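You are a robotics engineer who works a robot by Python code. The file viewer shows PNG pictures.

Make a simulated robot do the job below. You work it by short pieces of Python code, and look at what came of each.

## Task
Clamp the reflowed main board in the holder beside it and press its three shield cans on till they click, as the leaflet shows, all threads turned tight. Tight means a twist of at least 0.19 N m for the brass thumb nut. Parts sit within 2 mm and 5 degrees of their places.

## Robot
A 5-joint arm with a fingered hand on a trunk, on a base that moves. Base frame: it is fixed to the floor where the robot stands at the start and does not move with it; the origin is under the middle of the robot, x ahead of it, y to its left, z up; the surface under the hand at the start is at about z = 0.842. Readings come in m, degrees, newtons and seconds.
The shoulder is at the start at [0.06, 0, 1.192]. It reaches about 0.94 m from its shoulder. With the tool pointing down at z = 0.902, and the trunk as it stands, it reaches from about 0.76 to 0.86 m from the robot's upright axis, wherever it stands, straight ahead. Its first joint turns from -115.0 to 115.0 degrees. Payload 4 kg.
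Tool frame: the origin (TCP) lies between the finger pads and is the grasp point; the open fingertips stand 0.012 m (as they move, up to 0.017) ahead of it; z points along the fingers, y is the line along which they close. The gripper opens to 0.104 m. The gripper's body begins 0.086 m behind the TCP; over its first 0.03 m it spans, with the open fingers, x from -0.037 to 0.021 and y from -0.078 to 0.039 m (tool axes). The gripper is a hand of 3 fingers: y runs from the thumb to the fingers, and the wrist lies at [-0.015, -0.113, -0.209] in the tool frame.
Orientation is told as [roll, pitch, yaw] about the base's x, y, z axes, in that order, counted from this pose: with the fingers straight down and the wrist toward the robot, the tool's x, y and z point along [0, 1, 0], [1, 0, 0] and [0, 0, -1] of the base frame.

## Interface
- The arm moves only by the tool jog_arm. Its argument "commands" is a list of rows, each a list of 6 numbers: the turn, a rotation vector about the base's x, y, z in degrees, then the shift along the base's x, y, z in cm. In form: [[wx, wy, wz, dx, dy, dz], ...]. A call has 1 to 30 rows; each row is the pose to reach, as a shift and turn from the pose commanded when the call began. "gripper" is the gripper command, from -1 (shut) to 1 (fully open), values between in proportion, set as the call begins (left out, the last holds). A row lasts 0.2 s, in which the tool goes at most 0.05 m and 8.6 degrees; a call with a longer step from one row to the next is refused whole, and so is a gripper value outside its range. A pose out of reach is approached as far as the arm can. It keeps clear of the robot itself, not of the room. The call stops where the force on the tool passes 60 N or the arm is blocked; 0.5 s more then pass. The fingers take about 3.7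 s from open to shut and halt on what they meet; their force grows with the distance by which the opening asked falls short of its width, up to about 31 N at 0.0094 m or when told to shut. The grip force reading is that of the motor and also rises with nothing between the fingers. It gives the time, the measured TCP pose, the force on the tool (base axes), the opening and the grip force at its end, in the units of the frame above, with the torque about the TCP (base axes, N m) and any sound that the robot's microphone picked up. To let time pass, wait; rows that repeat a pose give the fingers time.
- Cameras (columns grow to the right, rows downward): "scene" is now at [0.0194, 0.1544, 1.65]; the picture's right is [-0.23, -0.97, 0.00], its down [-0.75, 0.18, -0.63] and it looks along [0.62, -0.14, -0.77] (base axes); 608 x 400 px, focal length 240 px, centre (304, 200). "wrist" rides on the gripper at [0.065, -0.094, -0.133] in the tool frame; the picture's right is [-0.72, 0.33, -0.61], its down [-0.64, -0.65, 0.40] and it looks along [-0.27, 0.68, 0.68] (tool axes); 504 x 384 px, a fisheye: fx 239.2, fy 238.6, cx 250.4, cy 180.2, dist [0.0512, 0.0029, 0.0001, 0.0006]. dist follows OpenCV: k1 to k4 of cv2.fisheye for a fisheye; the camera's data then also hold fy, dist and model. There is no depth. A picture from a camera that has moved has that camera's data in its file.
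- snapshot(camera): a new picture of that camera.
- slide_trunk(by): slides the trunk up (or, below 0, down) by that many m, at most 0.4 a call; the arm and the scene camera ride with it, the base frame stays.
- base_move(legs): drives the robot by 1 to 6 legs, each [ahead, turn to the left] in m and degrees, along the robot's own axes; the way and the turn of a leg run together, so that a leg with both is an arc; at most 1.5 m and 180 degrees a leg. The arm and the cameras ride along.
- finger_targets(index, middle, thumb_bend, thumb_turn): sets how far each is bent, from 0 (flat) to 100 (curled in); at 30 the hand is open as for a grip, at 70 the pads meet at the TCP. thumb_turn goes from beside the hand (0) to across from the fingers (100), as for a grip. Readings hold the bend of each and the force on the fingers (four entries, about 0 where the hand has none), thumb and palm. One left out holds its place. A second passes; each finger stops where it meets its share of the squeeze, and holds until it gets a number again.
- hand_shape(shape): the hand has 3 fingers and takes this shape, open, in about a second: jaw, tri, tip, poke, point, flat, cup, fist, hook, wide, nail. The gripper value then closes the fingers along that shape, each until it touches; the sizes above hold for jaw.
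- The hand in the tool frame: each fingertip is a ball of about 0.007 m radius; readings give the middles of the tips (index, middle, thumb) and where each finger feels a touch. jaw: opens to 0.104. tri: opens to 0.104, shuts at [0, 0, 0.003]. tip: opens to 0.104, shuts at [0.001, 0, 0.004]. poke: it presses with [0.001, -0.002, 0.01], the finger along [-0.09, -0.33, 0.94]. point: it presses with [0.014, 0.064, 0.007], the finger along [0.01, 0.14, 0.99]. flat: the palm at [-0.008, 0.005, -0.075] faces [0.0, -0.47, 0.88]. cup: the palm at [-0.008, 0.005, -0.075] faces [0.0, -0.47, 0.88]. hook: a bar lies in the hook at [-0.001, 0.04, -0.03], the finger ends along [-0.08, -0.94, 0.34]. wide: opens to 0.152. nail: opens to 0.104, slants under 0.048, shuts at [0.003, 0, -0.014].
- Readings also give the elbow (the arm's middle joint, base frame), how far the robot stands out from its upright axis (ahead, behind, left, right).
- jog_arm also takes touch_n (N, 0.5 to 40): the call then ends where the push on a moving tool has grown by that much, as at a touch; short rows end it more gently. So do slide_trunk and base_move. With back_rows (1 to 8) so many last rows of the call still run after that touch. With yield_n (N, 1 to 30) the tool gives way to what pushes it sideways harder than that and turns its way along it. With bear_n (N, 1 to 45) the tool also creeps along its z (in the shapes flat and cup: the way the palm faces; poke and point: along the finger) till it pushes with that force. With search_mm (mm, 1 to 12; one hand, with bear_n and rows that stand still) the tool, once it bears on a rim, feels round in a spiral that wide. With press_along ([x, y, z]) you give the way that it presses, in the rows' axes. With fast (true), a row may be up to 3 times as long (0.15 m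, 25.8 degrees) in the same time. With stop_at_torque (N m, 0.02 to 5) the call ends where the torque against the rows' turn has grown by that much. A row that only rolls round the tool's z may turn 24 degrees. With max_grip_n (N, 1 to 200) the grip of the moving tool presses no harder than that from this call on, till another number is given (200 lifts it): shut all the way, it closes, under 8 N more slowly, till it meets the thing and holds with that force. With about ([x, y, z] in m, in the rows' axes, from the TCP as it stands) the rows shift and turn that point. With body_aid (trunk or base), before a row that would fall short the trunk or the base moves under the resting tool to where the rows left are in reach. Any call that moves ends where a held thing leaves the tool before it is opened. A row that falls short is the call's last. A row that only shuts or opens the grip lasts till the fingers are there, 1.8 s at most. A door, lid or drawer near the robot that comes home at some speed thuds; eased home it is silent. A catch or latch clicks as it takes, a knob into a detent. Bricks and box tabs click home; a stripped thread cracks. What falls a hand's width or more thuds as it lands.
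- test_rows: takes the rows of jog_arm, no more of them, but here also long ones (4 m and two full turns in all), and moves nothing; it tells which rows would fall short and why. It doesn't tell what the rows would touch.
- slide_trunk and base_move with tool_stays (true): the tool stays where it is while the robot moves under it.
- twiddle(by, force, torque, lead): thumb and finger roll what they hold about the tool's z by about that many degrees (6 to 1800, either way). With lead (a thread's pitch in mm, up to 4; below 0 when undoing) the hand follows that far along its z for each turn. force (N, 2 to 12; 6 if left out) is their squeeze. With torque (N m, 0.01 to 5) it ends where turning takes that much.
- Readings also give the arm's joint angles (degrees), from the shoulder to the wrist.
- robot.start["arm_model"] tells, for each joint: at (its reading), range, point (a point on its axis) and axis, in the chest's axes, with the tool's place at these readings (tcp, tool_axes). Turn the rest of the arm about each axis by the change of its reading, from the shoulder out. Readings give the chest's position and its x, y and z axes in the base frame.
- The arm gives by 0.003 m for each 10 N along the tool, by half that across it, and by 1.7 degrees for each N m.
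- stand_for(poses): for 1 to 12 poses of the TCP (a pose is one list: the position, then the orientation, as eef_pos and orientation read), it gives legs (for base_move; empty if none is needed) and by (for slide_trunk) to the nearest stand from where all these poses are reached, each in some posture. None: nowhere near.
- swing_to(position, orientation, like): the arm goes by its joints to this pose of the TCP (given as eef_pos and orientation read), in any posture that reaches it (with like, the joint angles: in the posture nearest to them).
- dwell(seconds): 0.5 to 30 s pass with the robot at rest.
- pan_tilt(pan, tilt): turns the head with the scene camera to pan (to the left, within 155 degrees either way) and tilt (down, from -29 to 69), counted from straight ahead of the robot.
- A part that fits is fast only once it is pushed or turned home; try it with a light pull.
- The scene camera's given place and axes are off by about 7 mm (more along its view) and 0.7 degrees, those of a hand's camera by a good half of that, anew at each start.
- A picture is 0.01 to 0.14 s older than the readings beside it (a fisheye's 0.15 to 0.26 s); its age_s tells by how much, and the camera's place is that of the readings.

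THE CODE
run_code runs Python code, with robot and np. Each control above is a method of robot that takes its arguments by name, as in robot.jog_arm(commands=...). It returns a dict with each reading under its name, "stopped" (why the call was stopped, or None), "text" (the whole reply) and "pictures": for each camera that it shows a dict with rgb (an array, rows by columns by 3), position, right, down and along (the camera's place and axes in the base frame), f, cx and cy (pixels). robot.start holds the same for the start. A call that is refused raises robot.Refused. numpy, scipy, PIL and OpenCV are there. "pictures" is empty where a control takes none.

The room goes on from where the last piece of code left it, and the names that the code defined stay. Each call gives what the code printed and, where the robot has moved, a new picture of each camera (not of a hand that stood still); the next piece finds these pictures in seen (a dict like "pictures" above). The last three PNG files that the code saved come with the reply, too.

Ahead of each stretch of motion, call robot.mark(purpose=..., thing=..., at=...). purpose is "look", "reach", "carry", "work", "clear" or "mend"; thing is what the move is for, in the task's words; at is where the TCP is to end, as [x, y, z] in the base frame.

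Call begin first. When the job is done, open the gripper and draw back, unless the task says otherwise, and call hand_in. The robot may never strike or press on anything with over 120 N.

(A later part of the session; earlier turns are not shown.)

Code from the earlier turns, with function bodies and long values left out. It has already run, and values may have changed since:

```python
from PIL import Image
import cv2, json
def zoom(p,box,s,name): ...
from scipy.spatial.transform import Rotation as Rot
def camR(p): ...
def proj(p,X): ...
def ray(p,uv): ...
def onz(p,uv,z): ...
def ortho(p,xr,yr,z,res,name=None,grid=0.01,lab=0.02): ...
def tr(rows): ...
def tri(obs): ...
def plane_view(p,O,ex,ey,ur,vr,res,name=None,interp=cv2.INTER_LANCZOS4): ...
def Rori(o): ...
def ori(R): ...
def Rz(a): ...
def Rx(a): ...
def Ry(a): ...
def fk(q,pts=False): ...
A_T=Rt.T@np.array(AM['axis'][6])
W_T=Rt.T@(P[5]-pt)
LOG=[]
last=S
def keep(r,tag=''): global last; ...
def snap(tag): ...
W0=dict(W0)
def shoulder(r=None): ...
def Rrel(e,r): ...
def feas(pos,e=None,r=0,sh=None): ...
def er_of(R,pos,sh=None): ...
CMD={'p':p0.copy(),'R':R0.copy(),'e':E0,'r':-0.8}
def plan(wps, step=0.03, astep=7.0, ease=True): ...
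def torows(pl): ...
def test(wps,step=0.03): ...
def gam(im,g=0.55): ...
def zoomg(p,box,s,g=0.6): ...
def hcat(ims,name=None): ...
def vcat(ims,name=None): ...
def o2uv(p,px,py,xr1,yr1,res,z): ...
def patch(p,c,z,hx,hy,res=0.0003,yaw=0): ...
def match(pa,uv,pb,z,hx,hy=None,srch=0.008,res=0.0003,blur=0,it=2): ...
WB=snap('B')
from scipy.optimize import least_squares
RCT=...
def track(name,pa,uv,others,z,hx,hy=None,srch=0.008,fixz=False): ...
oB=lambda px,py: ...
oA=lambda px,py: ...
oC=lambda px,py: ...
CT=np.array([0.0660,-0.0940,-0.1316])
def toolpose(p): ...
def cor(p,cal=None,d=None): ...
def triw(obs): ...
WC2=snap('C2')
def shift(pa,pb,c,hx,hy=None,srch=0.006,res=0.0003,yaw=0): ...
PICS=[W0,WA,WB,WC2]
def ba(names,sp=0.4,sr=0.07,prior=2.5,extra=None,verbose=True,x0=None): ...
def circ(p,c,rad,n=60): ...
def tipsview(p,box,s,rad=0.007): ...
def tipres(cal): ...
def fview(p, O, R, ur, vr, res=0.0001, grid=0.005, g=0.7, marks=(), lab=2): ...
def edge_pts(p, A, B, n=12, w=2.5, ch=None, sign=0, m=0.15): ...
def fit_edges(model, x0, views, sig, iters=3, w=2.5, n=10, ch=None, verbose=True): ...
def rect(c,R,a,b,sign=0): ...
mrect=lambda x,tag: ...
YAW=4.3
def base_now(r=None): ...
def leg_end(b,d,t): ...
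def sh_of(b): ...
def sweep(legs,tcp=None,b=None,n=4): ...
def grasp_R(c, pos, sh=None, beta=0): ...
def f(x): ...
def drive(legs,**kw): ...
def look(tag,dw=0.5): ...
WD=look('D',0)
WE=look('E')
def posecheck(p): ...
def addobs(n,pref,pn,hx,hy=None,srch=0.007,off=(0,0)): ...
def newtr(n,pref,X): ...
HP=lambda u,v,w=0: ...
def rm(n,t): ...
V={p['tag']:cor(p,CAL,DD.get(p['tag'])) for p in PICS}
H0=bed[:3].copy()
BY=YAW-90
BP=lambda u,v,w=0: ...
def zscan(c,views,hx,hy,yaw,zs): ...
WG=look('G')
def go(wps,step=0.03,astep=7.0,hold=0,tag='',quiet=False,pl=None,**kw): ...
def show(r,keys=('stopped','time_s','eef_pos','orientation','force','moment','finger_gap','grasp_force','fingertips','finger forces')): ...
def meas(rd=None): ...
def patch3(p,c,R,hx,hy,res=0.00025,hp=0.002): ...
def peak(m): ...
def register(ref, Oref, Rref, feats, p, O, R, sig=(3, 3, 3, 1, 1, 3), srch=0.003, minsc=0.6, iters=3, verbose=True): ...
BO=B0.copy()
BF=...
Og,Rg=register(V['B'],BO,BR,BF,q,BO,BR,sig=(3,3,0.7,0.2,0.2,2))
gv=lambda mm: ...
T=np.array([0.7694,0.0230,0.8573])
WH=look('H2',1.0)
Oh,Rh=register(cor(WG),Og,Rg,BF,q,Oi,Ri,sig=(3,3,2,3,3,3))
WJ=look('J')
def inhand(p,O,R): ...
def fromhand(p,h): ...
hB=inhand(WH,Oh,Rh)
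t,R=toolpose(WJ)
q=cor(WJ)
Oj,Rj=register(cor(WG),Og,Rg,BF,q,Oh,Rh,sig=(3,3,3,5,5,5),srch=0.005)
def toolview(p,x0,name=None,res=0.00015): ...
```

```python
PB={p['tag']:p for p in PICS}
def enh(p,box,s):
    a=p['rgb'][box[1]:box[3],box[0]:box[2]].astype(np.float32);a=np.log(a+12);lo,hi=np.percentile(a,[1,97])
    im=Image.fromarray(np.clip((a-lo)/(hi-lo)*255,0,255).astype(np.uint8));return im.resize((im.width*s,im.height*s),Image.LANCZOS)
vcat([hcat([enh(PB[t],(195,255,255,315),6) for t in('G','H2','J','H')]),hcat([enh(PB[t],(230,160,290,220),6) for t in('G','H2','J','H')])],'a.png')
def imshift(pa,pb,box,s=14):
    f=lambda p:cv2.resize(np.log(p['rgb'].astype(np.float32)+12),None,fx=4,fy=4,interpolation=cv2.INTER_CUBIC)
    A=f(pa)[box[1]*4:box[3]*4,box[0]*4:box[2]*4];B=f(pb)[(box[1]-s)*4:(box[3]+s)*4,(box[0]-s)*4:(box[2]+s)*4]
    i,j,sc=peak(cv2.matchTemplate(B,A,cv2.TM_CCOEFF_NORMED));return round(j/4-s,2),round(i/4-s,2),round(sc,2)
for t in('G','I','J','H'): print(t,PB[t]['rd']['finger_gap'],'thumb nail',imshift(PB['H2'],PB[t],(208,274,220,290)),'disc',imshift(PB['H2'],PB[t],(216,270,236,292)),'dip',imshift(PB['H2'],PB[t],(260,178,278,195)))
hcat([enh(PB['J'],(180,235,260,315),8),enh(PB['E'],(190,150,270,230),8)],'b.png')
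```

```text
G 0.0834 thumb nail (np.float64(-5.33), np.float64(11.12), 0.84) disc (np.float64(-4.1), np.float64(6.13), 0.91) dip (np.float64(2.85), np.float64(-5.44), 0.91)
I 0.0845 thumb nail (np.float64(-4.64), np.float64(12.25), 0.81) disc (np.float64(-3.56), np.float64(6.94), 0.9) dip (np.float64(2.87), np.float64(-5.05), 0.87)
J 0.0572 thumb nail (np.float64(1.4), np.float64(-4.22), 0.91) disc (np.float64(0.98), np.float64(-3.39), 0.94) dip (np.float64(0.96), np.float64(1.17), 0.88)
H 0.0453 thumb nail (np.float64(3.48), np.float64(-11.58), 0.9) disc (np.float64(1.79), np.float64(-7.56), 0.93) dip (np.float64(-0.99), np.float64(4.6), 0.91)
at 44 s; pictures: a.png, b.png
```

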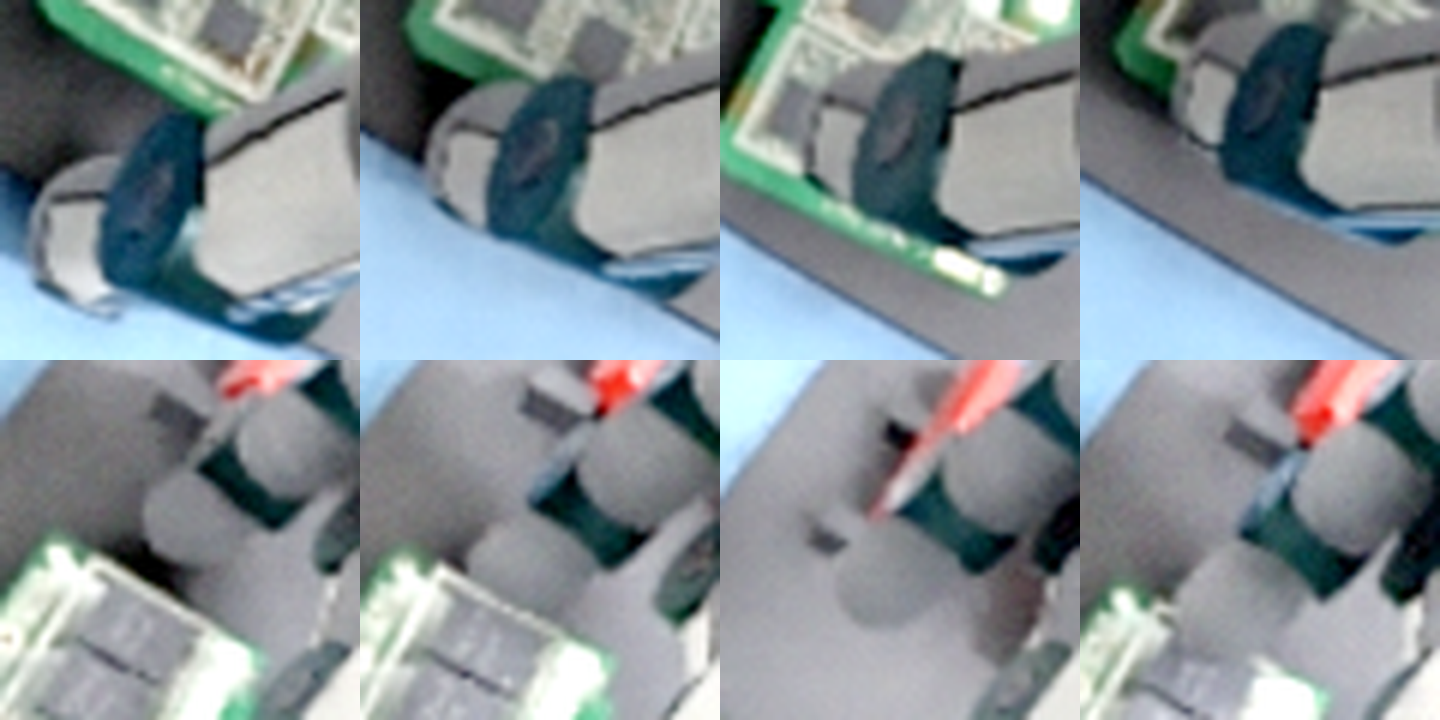

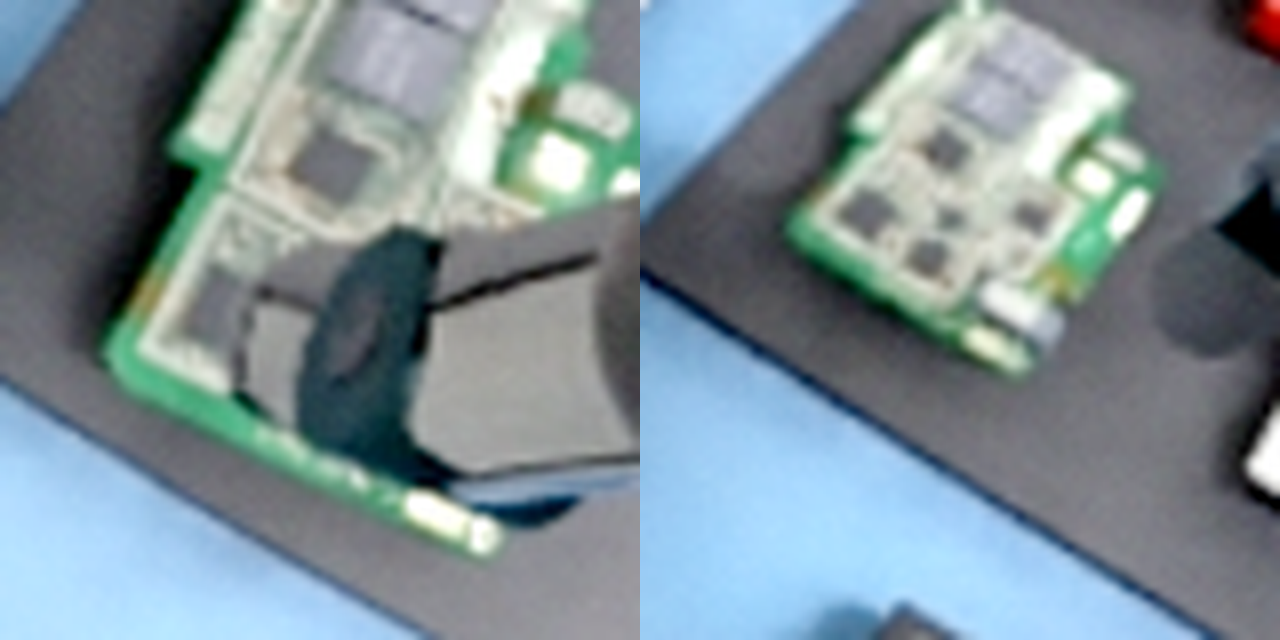

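```python
q=cor(WJ);Oj,Rj=register(cor(WG),Og-[0,0,0.0002],Rg,BF,q,[Oj[0],Oj[1],0.8574],Rz(-80.6),sig=(3,3,0.4,0.5,0.5,3))
off=toolpose(WJ)[0]-CMD['p'];print('cam-cmd',off)
M=Oj+Rj@[0,0.003,0]-off*[1,1,0];M[2]=0.8545
R,ph,e,r_,th=grasp_R(-75.6,M,beta=-1.3);T=M-R@[0,0,0.003];T[2]=0.8576;print(T,ph,e,r_,th)
robot.mark(purpose='mend',thing='main board',at=T.round(4).tolist())
r=go([(T[0],T[1],0.875,e,r_),(T[0],T[1],0.861,e,r_),(*T,e,r_)],0.006,gripper=gv(76))
WK=look('K');show(last);posecheck(WK)
def boardrel(p,O,R,sig=(3,3,1.5,3,3,3),**kw):
    O,R=register(cor(WG),Og,Rg,BF,cor(p),O,R,sig=sig,**kw)
    t,Rt=toolpose(p);print('tcp in board frame',(R.T@(t-O)*1000).round(1),'tips',[(R.T@(t+Rt@np.array(k)-O)*1000).round(1) for k in p['rd']['fingertips'][::2]])
    return O,R
Ok,Rk=boardrel(WK,Oj,Rj)
enh(WK,(180,140,320,320),6).save('a.png')
```

```text
n 11 rms 0.20 sc 0.89 d [ 0.03 -0.39  0.29 -0.04  0.28 -0.02] sd [0.06 0.2  0.43 0.36 0.49 0.14] O [0.7656 0.0305 0.8577] rpy [ -0.28   0.   -80.62]
cam-cmd [-2.42393230e-03  1.02770665e-03  4.32229273e-05]
[0.77007431 0.02979991 0.8576    ] 17.61603083197479 41.636547507092374 27.09108517666642 -54.26446254569589
stopped None | time_s 46.2 | eef_pos [0.7706, 0.0291, 0.8565] | orientation [17.7, -1.2, -75.9] | force [0.4, -0.1, -0.4] | moment [0.02, -0.03, -0.03] | finger_gap 0.0775 | grasp_force 0.1 | fingertips [[-0.0008, 0.0451, 0.0028], [-0.0083, -0.0035, -0.0476], [0.0002, -0.0458, 0.0031]] | finger forces [0.0, 0.1, 0.0, 0.0, 0.0, 0.0]
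  cmd [0.7701 0.0298 0.8576] [ 17.62  -1.3  -75.66] meas [0.7699 0.0287 0.8573]
stopped None | time_s 46.7 | eef_pos [0.7707, 0.0291, 0.8563] | orientation [17.7, -1.2, -75.9] | force [0.5, 0.3, 0.3] | moment [-0.03, -0.01, 0.0] | finger_gap 0.0775 | grasp_force 0.1 | fingertips [[-0.0008, 0.0451, 0.0028], [-0.0083, -0.0035, -0.0476], [0.0002, -0.0458, 0.0031]] | finger forces [0.0, 0.1, 0.0, 0.0, 0.0, 0.0]
  extra: {'mean force': [-0.2, 0.39, 0.01]}
K cam [0.7696 0.0296 0.8579] [ 17.65  -0.97 -75.82] | eef [0.7707, 0.0291, 0.8563] [17.7, -1.2, -75.9] | fk [0.7695 0.0284 0.8576] [ 17.69  -1.11 -75.92] | cmd (array([0.7701, 0.0298, 0.8576]), array([ 17.62,  -1.3 , -75.66]))
n 15 rms 0.08 sc 0.94 d [ 1.42 -0.65 -0.43 -0.08 -0.29  0.07] sd [0.03 0.26 0.4  0.3  0.33 0.1 ] O [0.767  0.0298 0.8573] rpy [-1.000e-02 -1.200e-01 -8.055e+01]
tcp in board frame [0.6 2.6 0.6] tips [array([45.6,  6.4, -1.6]), array([-45.1,  -0.1,  -2.9])]
at 47 s; pictures: scene, wrist, a.png
```

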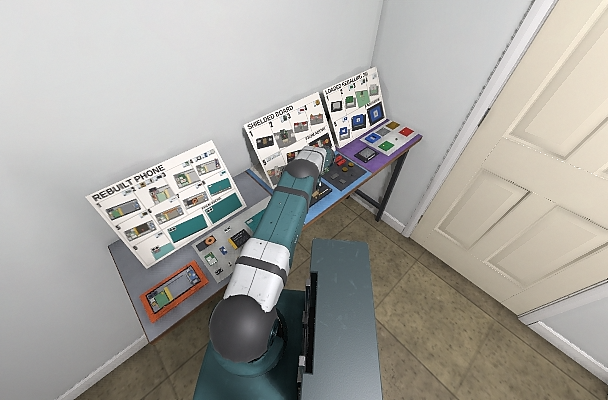

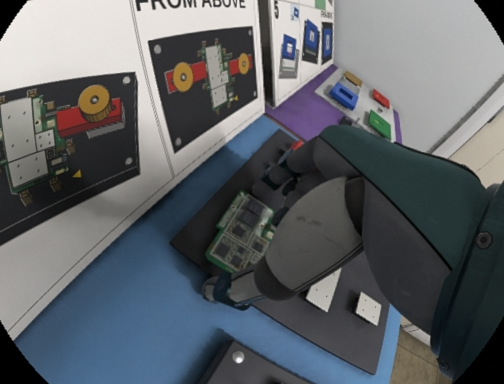

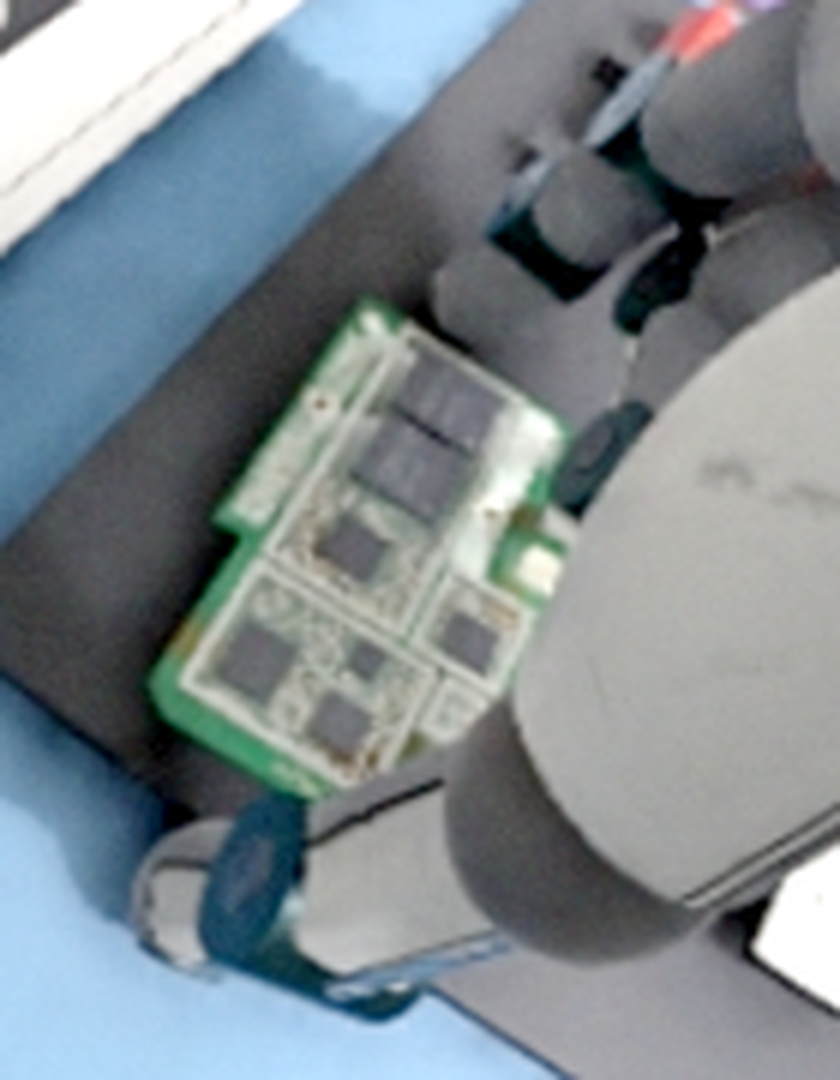

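```python
T=CMD['p']+[0,0,-0.0005]
r=go([tuple(T)],hold=2,gripper=gv(57),max_grip_n=6)
WL=look('L');show(last);posecheck(WL)
Ol,Rl=boardrel(WL,Ok,Rk)
enh(WL,(180,140,320,320),6).save('a.png')
```

```text
stopped None | time_s 48.6 | eef_pos [0.7699, 0.0294, 0.8573] | orientation [17.7, -1.3, -75.9] | force [0.8, -0.9, 2.0] | moment [-0.05, -0.03, 0.01] | finger_gap 0.0625 | grasp_force 6.0 | fingertips [[-0.0004, 0.0376, 0.0041], [-0.0098, -0.0032, -0.0558], [0.0001, -0.0383, 0.0029]] | finger forces [6.8, 0.1, 0.0, 0.0, 4.9, 0.0]
  extra: {'mean force': [0.66, -0.88, 2.65], 'touch': [[-0.0009, 0.0348, 0.0056], None, [-0.0006, -0.0337, 0.004]]}
  cmd [0.7701 0.0298 0.8571] [ 17.62  -1.3  -75.66] meas [0.7694 0.0291 0.8571]
stopped None | time_s 49.1 | eef_pos [0.7699, 0.0294, 0.8573] | orientation [17.7, -1.3, -75.9] | force [0.8, -1.7, 2.7] | moment [-0.1, -0.03, 0.0] | finger_gap 0.0625 | grasp_force 6.1 | fingertips [[-0.0004, 0.0376, 0.0041], [-0.0088, -0.0035, -0.0576], [0.0001, -0.0383, 0.0029]] | finger forces [6.8, 0.0, 0.1, 0.0, 4.7, 0.1]
  extra: {'mean force': [0.6, -1.18, 2.71], 'touch': [[-0.001, 0.0348, 0.006], None, [-0.001, -0.0329, 0.0038]]}
L cam [0.7679 0.031  0.8577] [ 17.69  -1.22 -75.84] | eef [0.7699, 0.0294, 0.8573] [17.7, -1.3, -75.9] | fk [0.769 0.029 0.857] [ 17.67  -1.24 -75.84] | cmd (array([0.7701, 0.0298, 0.8571]), array([ 17.62,  -1.3 , -75.66]))
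n 15 rms 0.18 sc 0.92 d [-1.54  1.53  0.38  0.02  0.28  1.55] sd [0.04 0.28 0.42 0.33 0.38 0.11] O [0.7655 0.0314 0.8576] rpy [-2.8e-01 -6.0e-02 -7.9e+01]
tcp in board frame [0.9 2.3 0.1] tips [array([38.4,  5.2, -3.2]), array([-37.4,   1.2,  -3.4])]
at 49 s; pictures: scene, wrist, a.png
```

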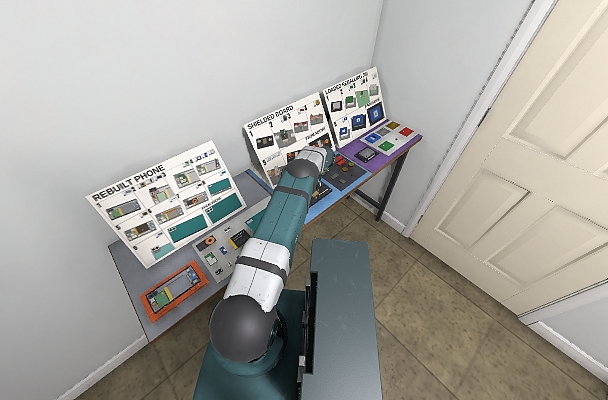

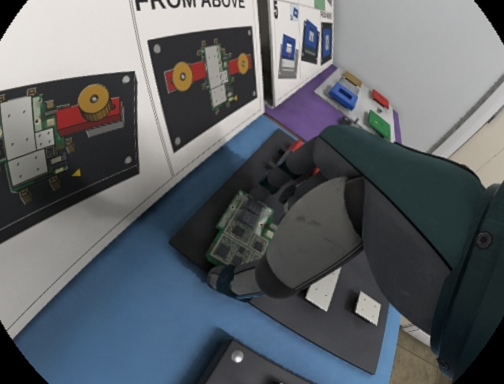

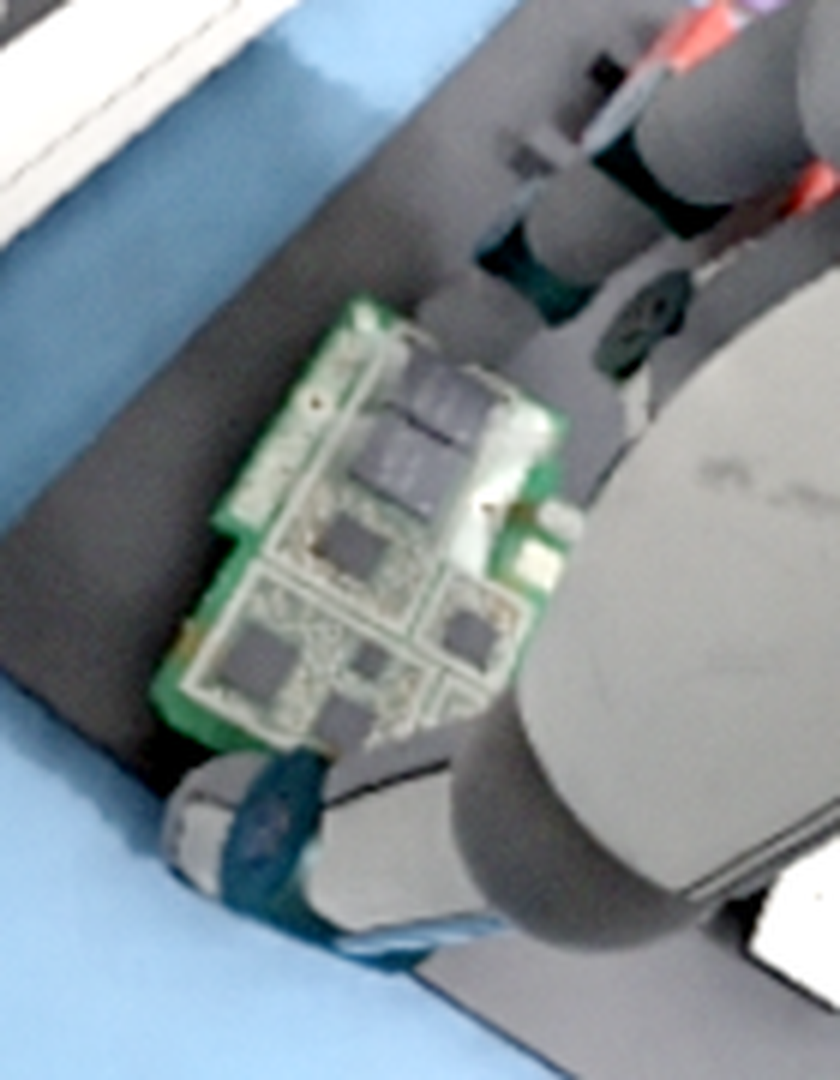

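```python
robot.mark(purpose='carry',thing='main board',at=[0.680,0.174,0.872])
T=CMD['p']+[0,0,0.0035]
r=go([tuple(T)],0.0012)
WM=look('M',0);Om,Rm=boardrel(WM,Ol+[0,0,0.001],Rl,sig=(3,3,3,5,5,5))
WM=look('M2',0.5);show(last);Om,Rm=boardrel(WM,Om,Rm,sig=(3,3,3,5,5,5))
WM=look('M3',1.0);show(last);Om,Rm=boardrel(WM,Om,Rm,sig=(3,3,3,5,5,5))
enh(WM,(180,140,320,320),6).save('a.png')
```

```text
stopped None | time_s 49.9 | eef_pos [0.7699, 0.0296, 0.859] | orientation [17.6, -1.2, -75.9] | force [-0.1, -0.8, -0.2] | moment [0.01, 0.03, 0.02] | finger_gap 0.0624 | grasp_force 6.3 | fingertips [[0.0001, 0.0373, 0.0039], [-0.0088, -0.0023, -0.059], [0.0001, -0.0383, 0.0029]] | finger forces [5.4, 0.0, 0.1, 0.1, 5.2, 0.0]
  extra: {'touch': [[0.0004, 0.0333, 0.0037], None, [-0.0004, -0.0319, 0.0031]]}
  cmd [0.7701 0.0298 0.8606] [ 17.62  -1.3  -75.66] meas [0.7696 0.0293 0.8591]
too few 0
tcp in board frame [3.2 2.1 2.2] tips [array([40.4,  5.4, -0.8]), array([-35. ,   1. ,  -1.2])]
stopped None | time_s 50.4 | eef_pos [0.77, 0.0296, 0.8593] | orientation [17.6, -1.2, -75.9] | force [0.1, 0.2, 0.3] | moment [0.02, 0.03, -0.01] | finger_gap 0.0624 | grasp_force 6.3 | fingertips [[0.0001, 0.0373, 0.0039], [-0.0088, -0.0023, -0.059], [0.0001, -0.0383, 0.0029]] | finger forces [5.2, 0.0, 0.0, 0.0, 5.2, 0.2]
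  extra: {'mean force': [-0.22, -0.01, 0.02], 'touch': [[0.0002, 0.0335, 0.0038], None, [-0.0013, -0.0318, 0.0033]]}
n 2 rms 0.00 sc 0.65 d [ 2.04  0.09 -0.35  3.16  1.25 -2.22] sd [0.29 1.72 2.58 2.17 4.76 0.37] O [0.7675 0.0315 0.8583] rpy [ -0.97   3.28 -81.24]
tcp in board frame [2.8 0.3 3.1] tips [array([40. ,  5.1,  2.3]), array([-35.1,  -2.2,  -2.6])]
stopped None | time_s 51.4 | eef_pos [0.7701, 0.0296, 0.8594] | orientation [17.6, -1.2, -75.9] | force [-0.5, 0.2, -0.3] | moment [-0.04, -0.01, -0.01] | finger_gap 0.0624 | grasp_force 6.0 | fingertips [[0.0001, 0.0373, 0.0039], [-0.0088, -0.0023, -0.059], [0.0001, -0.0383, 0.0029]] | finger forces [5.3, 0.0, 0.1, 0.0, 5.2, 0.0]
  extra: {'mean force': [0.06, -0.06, -0.1], 'touch': [[-0.0005, 0.0329, 0.0048], None, [-0.0002, -0.0324, 0.0029]]}
too few 0
tcp in board frame [2.8 0.3 3.1] tips [array([40. ,  5.1,  2.3]), array([-35.1,  -2.2,  -2.6])]
at 51 s; pictures: scene, wrist, a.png
```

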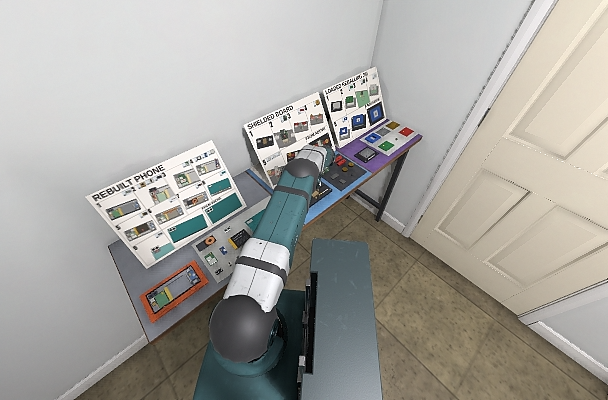

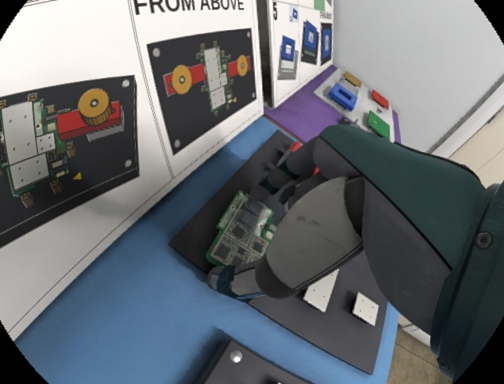

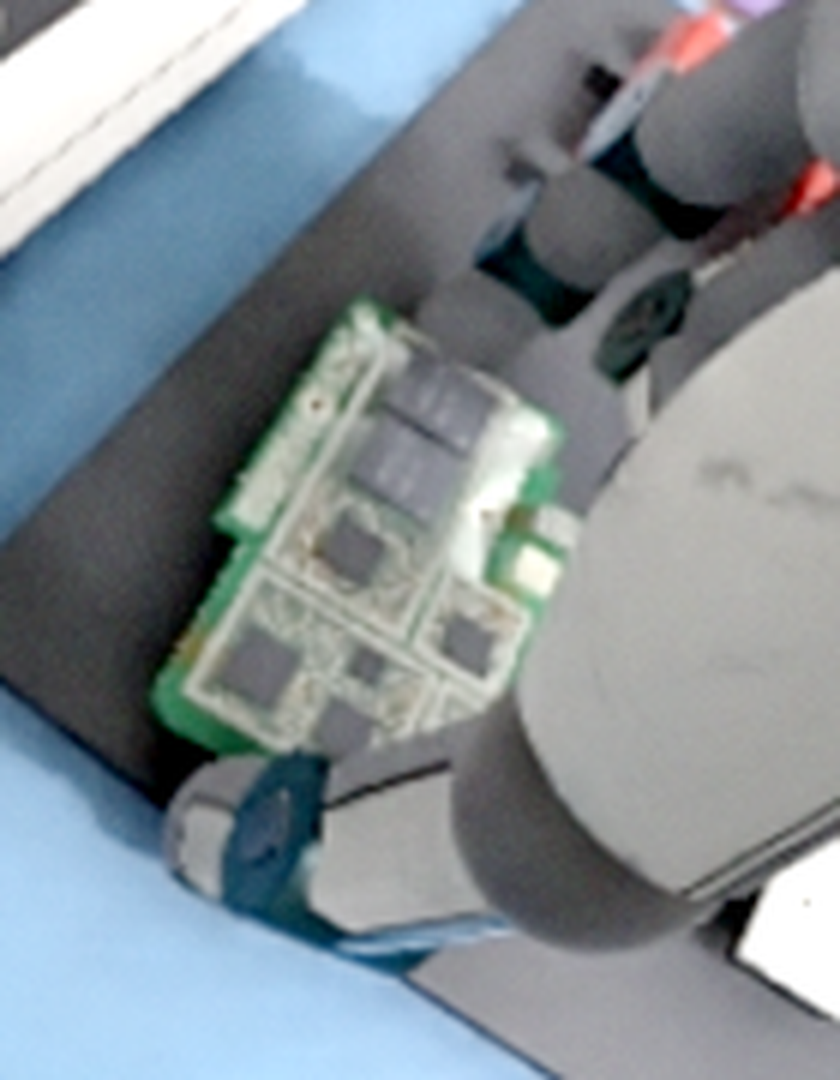

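```python
def virt(p,t,R):
    # the same picture with the camera put where it is for the tool pose (t,R)
    g=dict(p.get('raw',p));g['position']=np.array(t)+R@CT;g['right'],g['down'],g['along']=RCT@R.T
    return cor(g)
PB={p['tag']:p for p in PICS}
tL,RL=toolpose(WL)
for t in('L','M','M2','M3'):
    posecheck(PB[t]);register(cor(WL),Ol,Rl,BF,virt(PB[t],tL,RL),Ol,Rl,sig=(3,3,3,5,5,5))
```

```text
L cam [0.7679 0.031  0.8577] [ 17.69  -1.22 -75.84] | eef [0.7699, 0.0294, 0.8573] [17.7, -1.3, -75.9] | fk [0.769 0.029 0.857] [ 17.67  -1.24 -75.84] | cmd (array([0.7701, 0.0298, 0.8571]), array([ 17.62,  -1.3 , -75.66]))
n 16 rms 0.01 sc 1.00 d [-0.    0.01  0.01 -0.   -0.   -0.  ] sd [0.03 0.2  0.31 0.24 0.26 0.08] O [0.7655 0.0314 0.8576] rpy [-2.8e-01 -6.0e-02 -7.9e+01]
M cam [0.7681 0.0286 0.8609] [ 17.61  -1.06 -75.85] | eef [0.7699, 0.0296, 0.859] [17.6, -1.2, -75.9] | fk [0.7695 0.0291 0.8592] [ 17.59  -1.04 -75.84] | cmd (array([0.7701, 0.0298, 0.8606]), array([ 17.62,  -1.3 , -75.66]))
n 16 rms 0.11 sc 0.92 d [-0.22  0.34 -0.    0.79 -1.82 -0.01] sd [0.03 0.26 0.38 0.29 0.31 0.1 ] O [0.7652 0.0317 0.8576] rpy [  1.65   0.37 -79.01]
M2 cam [0.7683 0.0286 0.8612] [ 17.62  -1.08 -75.84] | eef [0.77, 0.0296, 0.8593] [17.6, -1.2, -75.9] | fk [0.7699 0.0287 0.8606] [ 17.63  -1.13 -75.84] | cmd (array([0.7701, 0.0298, 0.8606]), array([ 17.62,  -1.3 , -75.66]))
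n 16 rms 0.13 sc 0.92 d [-0.27  0.62  0.11  0.9  -1.97  0.02] sd [0.03 0.25 0.38 0.28 0.3  0.09] O [0.7652 0.032  0.8577] rpy [  1.83   0.45 -78.97]
M3 cam [0.7683 0.0286 0.8612] [ 17.62  -1.09 -75.84] | eef [0.7701, 0.0296, 0.8594] [17.6, -1.2, -75.9] | fk [0.7699 0.0287 0.8606] [ 17.63  -1.13 -75.84] | cmd (array([0.7701, 0.0298, 0.8606]), array([ 17.62,  -1.3 , -75.66]))
n 16 rms 0.15 sc 0.92 d [-0.29  0.64  0.1   0.96 -2.02  0.09] sd [0.03 0.25 0.38 0.29 0.3  0.1 ] O [0.7652 0.032  0.8577] rpy [  1.88   0.5  -78.9 ]
at 51 s; pictures: none, as the robot has not moved
```

```python
Om,Rm=register(cor(WL),Ol,Rl,BF,virt(WM,tL,RL),Ol,Rl,sig=(3,3,3,5,5,5),verbose=False)
hB=(RL.T@(Om-tL),RL.T@Rm)
def tool_for(h,O,R):
    Rt=R@h[1].T;return np.array(O)-Rt@h[0],Rt
def stand_err(b,t,R):
    w=(t+R@W_T-sh_of(b))[:2];a=(R@A_T)[:2]
    tw=np.degrees(np.arctan2(w[1],w[0]));ta=np.degrees(np.arctan2(a[1],a[0]))
    return (tw-ta+90)%180-90,(tw-b[2]+180)%360-180,np.linalg.norm(w)
def arc_to(t,R,rel,x0,b=None):
    b=base_now() if b is None else b
    s=least_squares(lambda x:np.array(stand_err(leg_end(b,*x),t,R)[:2])-[0,rel],x0);be=leg_end(b,*s.x)
    print('arc',s.x.round(3),'end',be.round(3),'err,rel,rho',np.round(stand_err(be,t,R),3));return [list(map(float,s.x))],be
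def ride_from(t,be,b=None):
    b=base_now() if b is None else b
    return Rz(b[2]-be[2])@(np.array(t)-[be[0],be[1],0])+[b[0],b[1],0]
HR=Rz(YAW)
tP,RP=tool_for(hB,H0+HR@[0,0.0005,0.001],HR);print(tP,ori(RP))
legs,be=arc_to(tP,RP,-99,[-0.8,80])
rd=ride_from([tP[0],tP[1],0.925],be);sweep(legs,rd)
T=CMD['p'].copy()
r=go([(T[0],T[1],0.872)],0.004)
if not r['stopped']:
    r=go([(T[0]-0.004,T[1]+0.006,0.895),(T[0]-0.02,T[1]+0.03,0.918),(T[0]-0.045,T[1]+0.07,0.925),tuple(rd)],0.018)
WN=look('N',0);register(cor(WL),Ol,Rl,BF,virt(WN,tL,RL),Ol,Rl,sig=(3,3,3,5,5,5))
```

```text
[0.68106571 0.17475345 0.86675186] [15.7831794  -1.62063029  7.4192068 ]
arc [-0.842 78.66 ] end [  0.196  -0.167 125.637] err,rel,rho [  0.   -99.     0.46]
base [ 0.131  0.434 66.642] tcp [0.674 0.194 0.925] leg 0.505 edge 0.421
base [8.3000e-02 2.3000e-01 8.6307e+01] tcp [0.674 0.187 0.925] leg 0.653 edge 0.485
base [1.05000e-01 2.20000e-02 1.05972e+02] tcp [0.676 0.18  0.925] leg 0.785 edge 0.478
base [  0.196  -0.167 125.637] tcp [0.681 0.175 0.925] leg 0.895 edge 0.401
stopped None | time_s 52.3 | eef_pos [0.7711, 0.0292, 0.8717] | orientation [17.7, -1.2, -75.9] | force [0.0, 0.4, 0.7] | moment [-0.02, 0.01, 0.0] | finger_gap 0.0624 | grasp_force 6.1 | fingertips [[0.0001, 0.0373, 0.0039], [-0.0088, -0.0023, -0.059], [0.0001, -0.0383, 0.0029]] | finger forces [5.3, 0.0, 0.0, 0.0, 5.3, 0.0]
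  extra: {'touch': [[0.0001, 0.0326, 0.0044], None, [-0.0006, -0.032, 0.0028]]}
  cmd [0.7701 0.0298 0.872 ] [ 17.62  -1.3  -75.7 ] meas [0.7704 0.0289 0.8717]
stopped None | time_s 55.8 | eef_pos [0.6763, 0.2012, 0.9248] | orientation [17.7, -1.1, -73.7] | force [-0.2, -0.3, 0.1] | moment [0.04, -0.02, -0.02] | finger_gap 0.0624 | grasp_force 5.8 | fingertips [[0.0001, 0.0373, 0.0039], [-0.0088, -0.0023, -0.059], [0.0001, -0.0383, 0.0029]] | finger forces [5.4, 0.1, 0.0, 0.1, 5.4, 0.0]
  extra: {'touch': [[-0.0002, 0.0334, 0.0038], None, [-0.0012, -0.0323, 0.0032]]}
  cmd [0.6761 0.2006 0.925 ] [ 17.62  -1.3  -73.48] meas [0.6756 0.2007 0.9252]
n 14 rms 0.27 sc 0.90 d [-0.38 -0.05 -1.02  0.44 -1.83 -0.08] sd [0.04 0.34 0.52 0.35 0.48 0.13] O [0.7651 0.0313 0.8566] rpy [ 1.600e+00  3.000e-02 -7.908e+01]
at 56 s; pictures: scene, wrist
```

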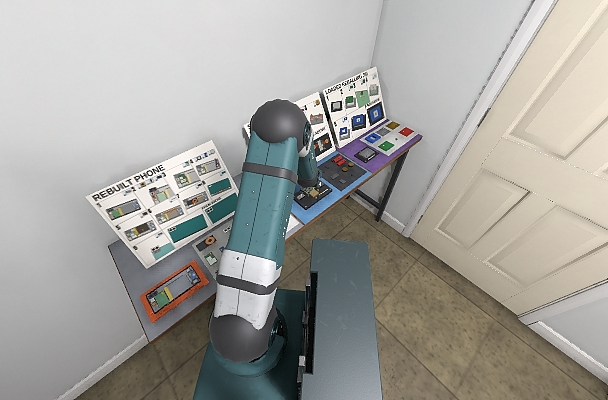

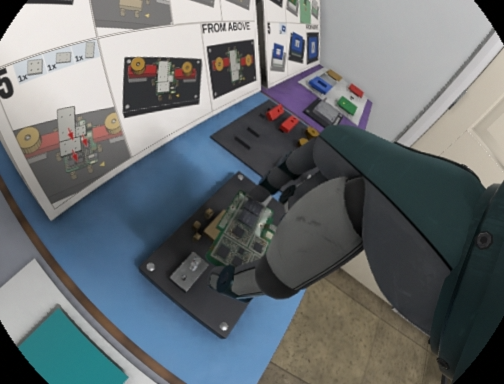

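```python
r=drive(legs)
WO=look('O');posecheck(WO)
On,Rn=register(cor(WL),Ol,Rl,BF,virt(WO,tL,RL),Om,Rm,sig=(1,1,0.4,3,3,3))
hB=(RL.T@(On-tL),RL.T@Rn)
tP,RP=tool_for(hB,H0+HR@[0,0.0005,0.001],HR);print(tP,ori(RP),stand_err(base_now(),tP,RP))
fview(cor(WO),H0,YAW,(-0.05,0.05),(-0.08,0.08),0.00013).save('a.png')
```

```text
stopped None | time_s 60.7 | eef_pos [0.6783, 0.1532, 0.9253] | orientation [17.4, -1.0, 3.2] | force [-0.1, -0.1, 0.0] | moment [-0.01, 0.04, 0.01] | finger_gap 0.0624 | grasp_force 5.9 | fingertips [[0.0001, 0.0373, 0.0039], [-0.0088, -0.0023, -0.059], [0.0001, -0.0383, 0.0029]] | finger forces [5.3, 0.1, 0.1, 0.0, 5.3, 0.0]
  extra: {'touch': [[-0.0002, 0.0324, 0.0037], None, [-0.0007, -0.032, 0.003]], 'cut short': 'leg 1'}
  base [  0.182   -0.1706 123.7044] planned [  0.1959  -0.1664 125.6373] [0.1849, -0.1716, 123.5] [0.182, -0.1706, 1.1918] cmd [0.6784 0.1542 0.925 ] [17.62 -1.3   3.25]
O cam [0.6784 0.1517 0.9257] [17.42 -0.93  3.33] | eef [0.6783, 0.1533, 0.9253] [17.4, -1.0, 3.2] | fk [0.679  0.1535 0.9251] [17.41 -1.11  3.34] | cmd (array([0.6784, 0.1542, 0.925 ]), array([17.62, -1.3 ,  3.25]))
n 11 rms 0.16 sc 0.86 d [-0.07 -0.26 -0.55 -0.38 -0.08 -0.03] sd [0.04 0.32 0.49 0.35 0.55 0.14] O [0.7651 0.0318 0.8572] rpy [  1.89   0.11 -78.93]
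[0.68080888 0.17487152 0.86728408] [15.79556131 -1.23318749  7.43302275] (np.float64(-0.5477014264138518), np.float64(-97.46128004801179), np.float64(0.4734793057273378))
at 61 s; pictures: scene, wrist, a.png
```

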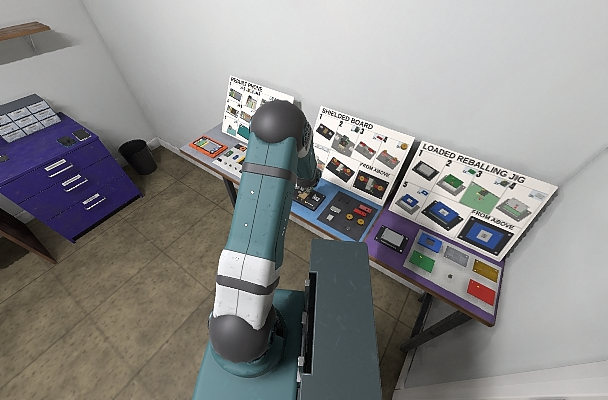

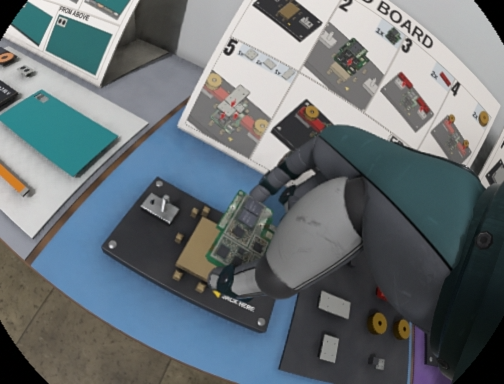

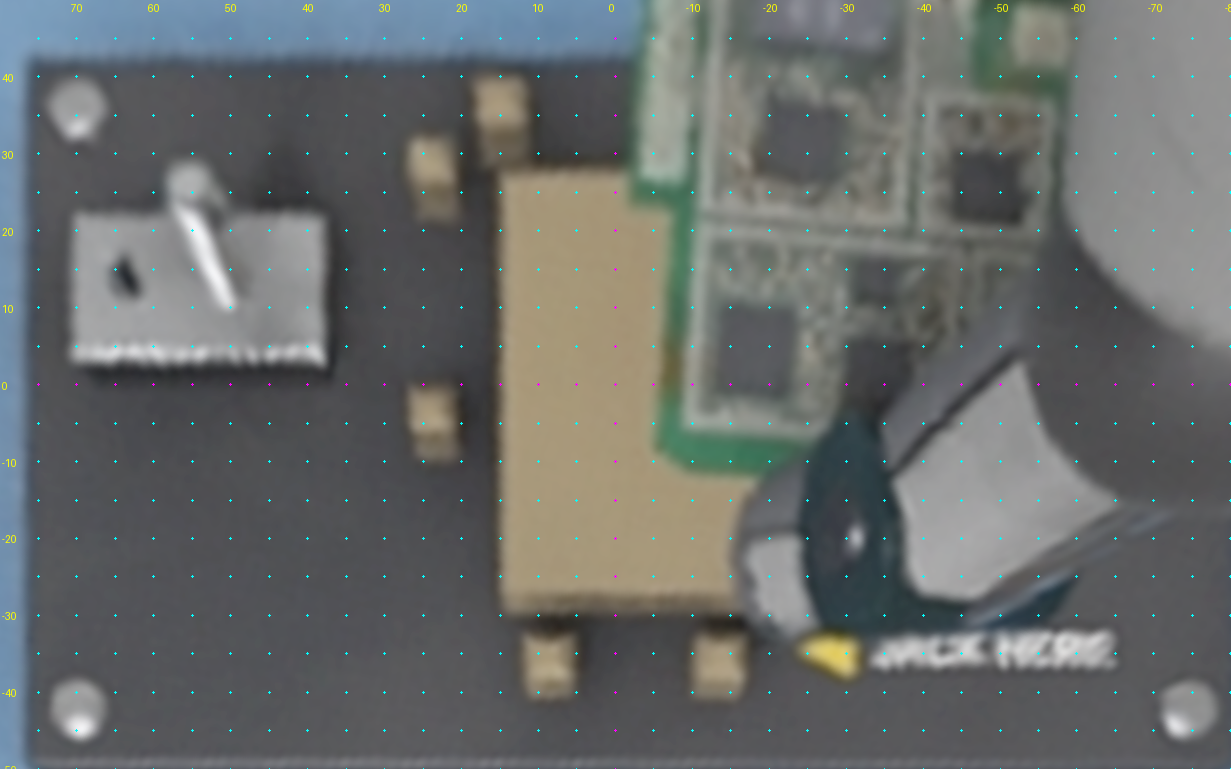

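```python
print([l['text'].split('head pan')[1] for t,l in LOG if t=='drive'])
hv=lambda u,v,w=0:H0+HR@np.array([u,v,w])/1000
def hloc(p,X,w):  # holder coordinates of what is seen along the ray to X, at height w
    return HR.T@(onz(p,proj(p,X),H0[2]+w/1000)-H0)*1000
c=V['C2']
HF=[(*hloc(c,hv(42,77.2,2),-7.4),4,4),(*hloc(c,hv(-47.5,77.2,2),-7.6),4,4),(*hloc(c,hv(-47.5,-76.8,2),-7.6),4,4),(*hloc(c,hv(35.5,70.7,2),-6.8),6,6),(*hloc(c,hv(-40.7,70.7,2),-6.8),6,6),(*hloc(c,hv(-41,-70.5,2),-6.8),6,6),
    (*hloc(c,hv(-33.5,-25,2),-7.4),5,5),(*hloc(c,hv(-33.5,-38,2),-7.4),4,7),(*hloc(c,hv(-33.5,-55,2),-7.4),4,8),(21,39.5,0.7,4,4),(21,71.8,0.7,4,4),(3,39.5,0.7,4,4),(3,71.8,0.7,4,4),(27.3,17.1,0,3,3),(-27.3,17.1,0,3.5,3.5),(-4.5,25.8,2,5,5),(27.5,25.8,2,5,4),(-36,11,2,4.5,5),(-36,-11,2,4.5,5)]
for t in('C2','E','A'): register(c,H0,HR,HF,V[t],H0,HR,sig=(3,3,3,.2,.2,.5))
Oh_,Rh_=register(c,H0,HR,HF,cor(WO),H0,HR,sig=(3,3,3,.2,.2,.5),srch=0.004)
GR=(-0.7,1,-0.1)
def mboard(x,tag):
    P=lambda u,v:BO+Rz(x[5])@np.array([u,v,-0.3])/1000
    return [(P(25,x[0]),P(-6,x[0]),-1),(P(20,x[1]),P(14,x[1]),1),(P(1,x[1]),P(-11,x[1]),1),(P(x[2],22),P(x[2],-9),1),(P(x[3],15),P(x[3],-20),-1),(P(-10,x[4]),P(-30,x[4]),-1)]
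for ch in (None,GR,(0,1,0)):
    fit_edges(mboard,[22.5,-23.5,32.6,-32.5,18.7,BY],[V['B']],[2,2,2,2,2,1],w=1.5,ch=ch)
hcat([fview(V['E'],H0+[0,0,0.002],YAW,(-0.042,0.042),(-0.032,0.032),0.0001),fview(c,H0+[0,0,0.002],YAW,(-0.042,0.042),(-0.032,0.032),0.0001)],'a.png')
```

```text
[', tilt: [65.0, 62.1]', ', tilt: [-85.0, 50.0]\ncut short: leg 1']
n 19 rms 0.00 sc 1.00 d [ 0.  0. -0. -0.  0. -0.] sd [0.04 0.03 0.09 0.09 0.12 0.03] O [0.6797 0.1717 0.8658] rpy [-0.   0.   4.3]
n 12 rms 0.41 sc 0.86 d [ 0.62  0.38  1.13  0.12 -0.16 -0.08] sd [0.08 0.07 0.34 0.22 0.27 0.07] O [0.6804 0.1721 0.867 ] rpy [ 0.11 -0.17  4.22]
n 6 rms 0.21 sc 0.87 d [ 0.05 -0.07  0.02 -0.08  0.05 -0.08] sd [0.3  0.39 0.58 0.21 0.2  0.09] O [0.6798 0.1717 0.8659] rpy [-0.07  0.06  4.22]
n 19 rms 0.26 sc 0.92 d [-0.92 -2.53  1.77 -0.01 -0.12 -0.04] sd [0.11 0.06 0.18 0.13 0.16 0.06] O [0.6788 0.1692 0.8676] rpy [-0.02 -0.11  4.26]
n 50 rms px 0.24 x [22.1123, -23.739, 32.0154, -31.8162, 18.7, -85.8019] sd [0.0733, 0.0465, 0.0635, 0.0812, 2.0, 0.1766]
n 60 rms px 0.15 x [22.586, -23.7974, 32.705, -32.597, 18.851, -85.8946] sd [0.0728, 0.0448, 0.0584, 0.0626, 0.0881, 0.1604]
n 52 rms px 0.22 x [22.1752, -23.755, 32.0936, -31.9121, 18.7307, -85.8018] sd [0.0731, 0.0462, 0.0665, 0.0789, 0.1369, 0.1774]
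at 61 s; pictures: a.png
```

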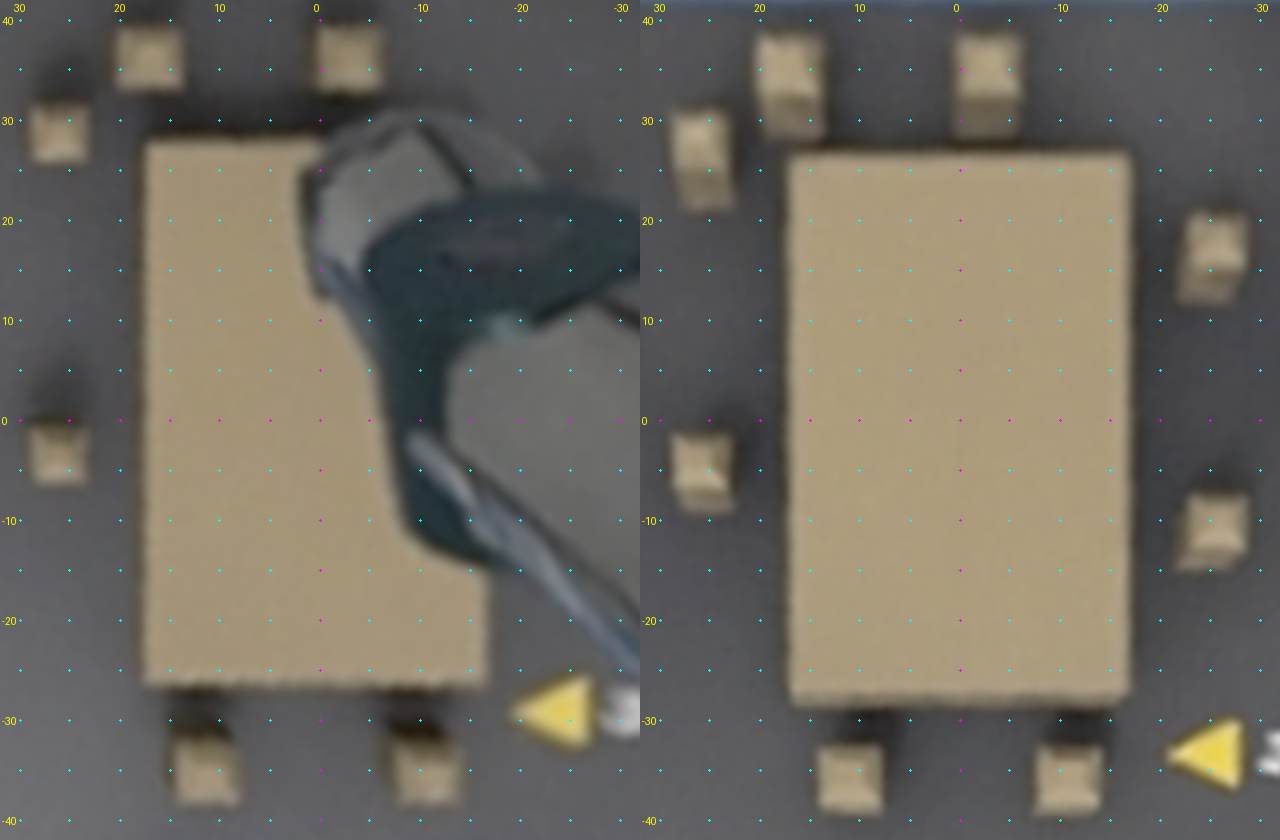

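```python
def solve_pose(t,R,wt=(1,1,1)):
    # nearest reachable orientation to R at t (weights on the error about base x,y,z)
    e,r,_=er_of(R,t)
    s=least_squares(lambda x:np.degrees(Rot.from_matrix(feas(t,*x)@R.T).as_rotvec())*wt,[e,r])
    return s.x[0],s.x[1],s.fun/wt
def aim(h,O,R,wt=(1,1,1)):
    t,Rt=tool_for(h,O,R);e,r,err=solve_pose(t,Rt,wt);t=np.array(O)-feas(t,e,r)@h[0];print('aim',t.round(4),round(e,2),round(r,2),'err',err.round(2));return t,e,r
def holder_in(p,feats=None,**kw):
    return register(V['C2'],H0,HR,feats or HF,cor(p),H0,HR,sig=(3,3,3,.15,.15,.3),srch=0.004,**kw)
def rel(Oa,Ra,Ob,Rb): return (Ra.T@(Ob-Oa)*1000).round(2),Rot.from_matrix(Ra.T@Rb).as_euler('xyz',degrees=True).round(2)
t,e,r_=aim(hB,hv(0,0.7,13),Rz(YAW+0.1))
t=t+[-0.0005,-0.0005,0.0005]
r=go([(t[0],t[1],0.905,e,r_),(*t,e,r_)],0.010)
def board_vs_holder(tag,dw=0.5):
    p=look(tag,dw);posecheck(p)
    Oh_,Rh_=holder_in(p)
    O,R=register(cor(WL),Ol,Rl,BF,cor(p),*fromhand(p,hB),sig=(1,1,0.4,3,3,3))
    print('board in holder',rel(Oh_,Rh_,O,R));return p,Oh_,Rh_,O,R
p,Oh_,Rh_,O,R=board_vs_holder('P')
enh(p,(160,150,320,330),6).save('a.png')
```

```text
aim [0.6808 0.1751 0.8793] 40.94 24.16 err [-0.22 -0.11 -0.2 ]
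stopped None | time_s 62.8 | eef_pos [0.6815, 0.1735, 0.8792] | orientation [15.4, -1.2, 7.4] | force [0.6, 0.5, 0.3] | moment [0.01, 0.02, 0.0] | finger_gap 0.0624 | grasp_force 6.2 | fingertips [[0.0001, 0.0373, 0.0039], [-0.0088, -0.0023, -0.059], [0.0001, -0.0383, 0.0029]] | finger forces [5.4, 0.0, 0.0, 0.1, 5.2, 0.0]
  extra: {'touch': [[-0.0009, 0.0332, 0.0041], None, [-0.0011, -0.0321, 0.0026]]}
  cmd [0.6803 0.1746 0.8798] [15.56 -1.31  7.31] meas [0.6811 0.1736 0.879 ]
P cam [0.6809 0.1738 0.8788] [15.41 -1.21  7.33] | eef [0.6816, 0.1733, 0.8791] [15.4, -1.2, 7.4] | fk [0.6807 0.1736 0.8789] [15.41 -1.21  7.34] | cmd (array([0.6803, 0.1746, 0.8798]), array([15.56, -1.31,  7.31]))
n 15 rms 0.25 sc 0.92 d [-0.66 -0.71  0.66 -0.03 -0.03 -0.  ] sd [0.08 0.06 0.13 0.11 0.13 0.06] O [0.6791 0.171  0.8665] rpy [-0.03 -0.02  4.3 ]
n 15 rms 0.17 sc 0.83 d [-0.09  0.04  0.11  0.24  0.26 -0.01] sd [0.2  0.05 0.3  0.4  0.26 0.11] O [0.6797 0.1711 0.8785] rpy [-0.13  0.25  4.18]
board in holder (array([ 0.61,  0.08, 11.99]), array([-0.1 ,  0.27, -0.12]))
at 63 s; pictures: scene, wrist, a.png
```

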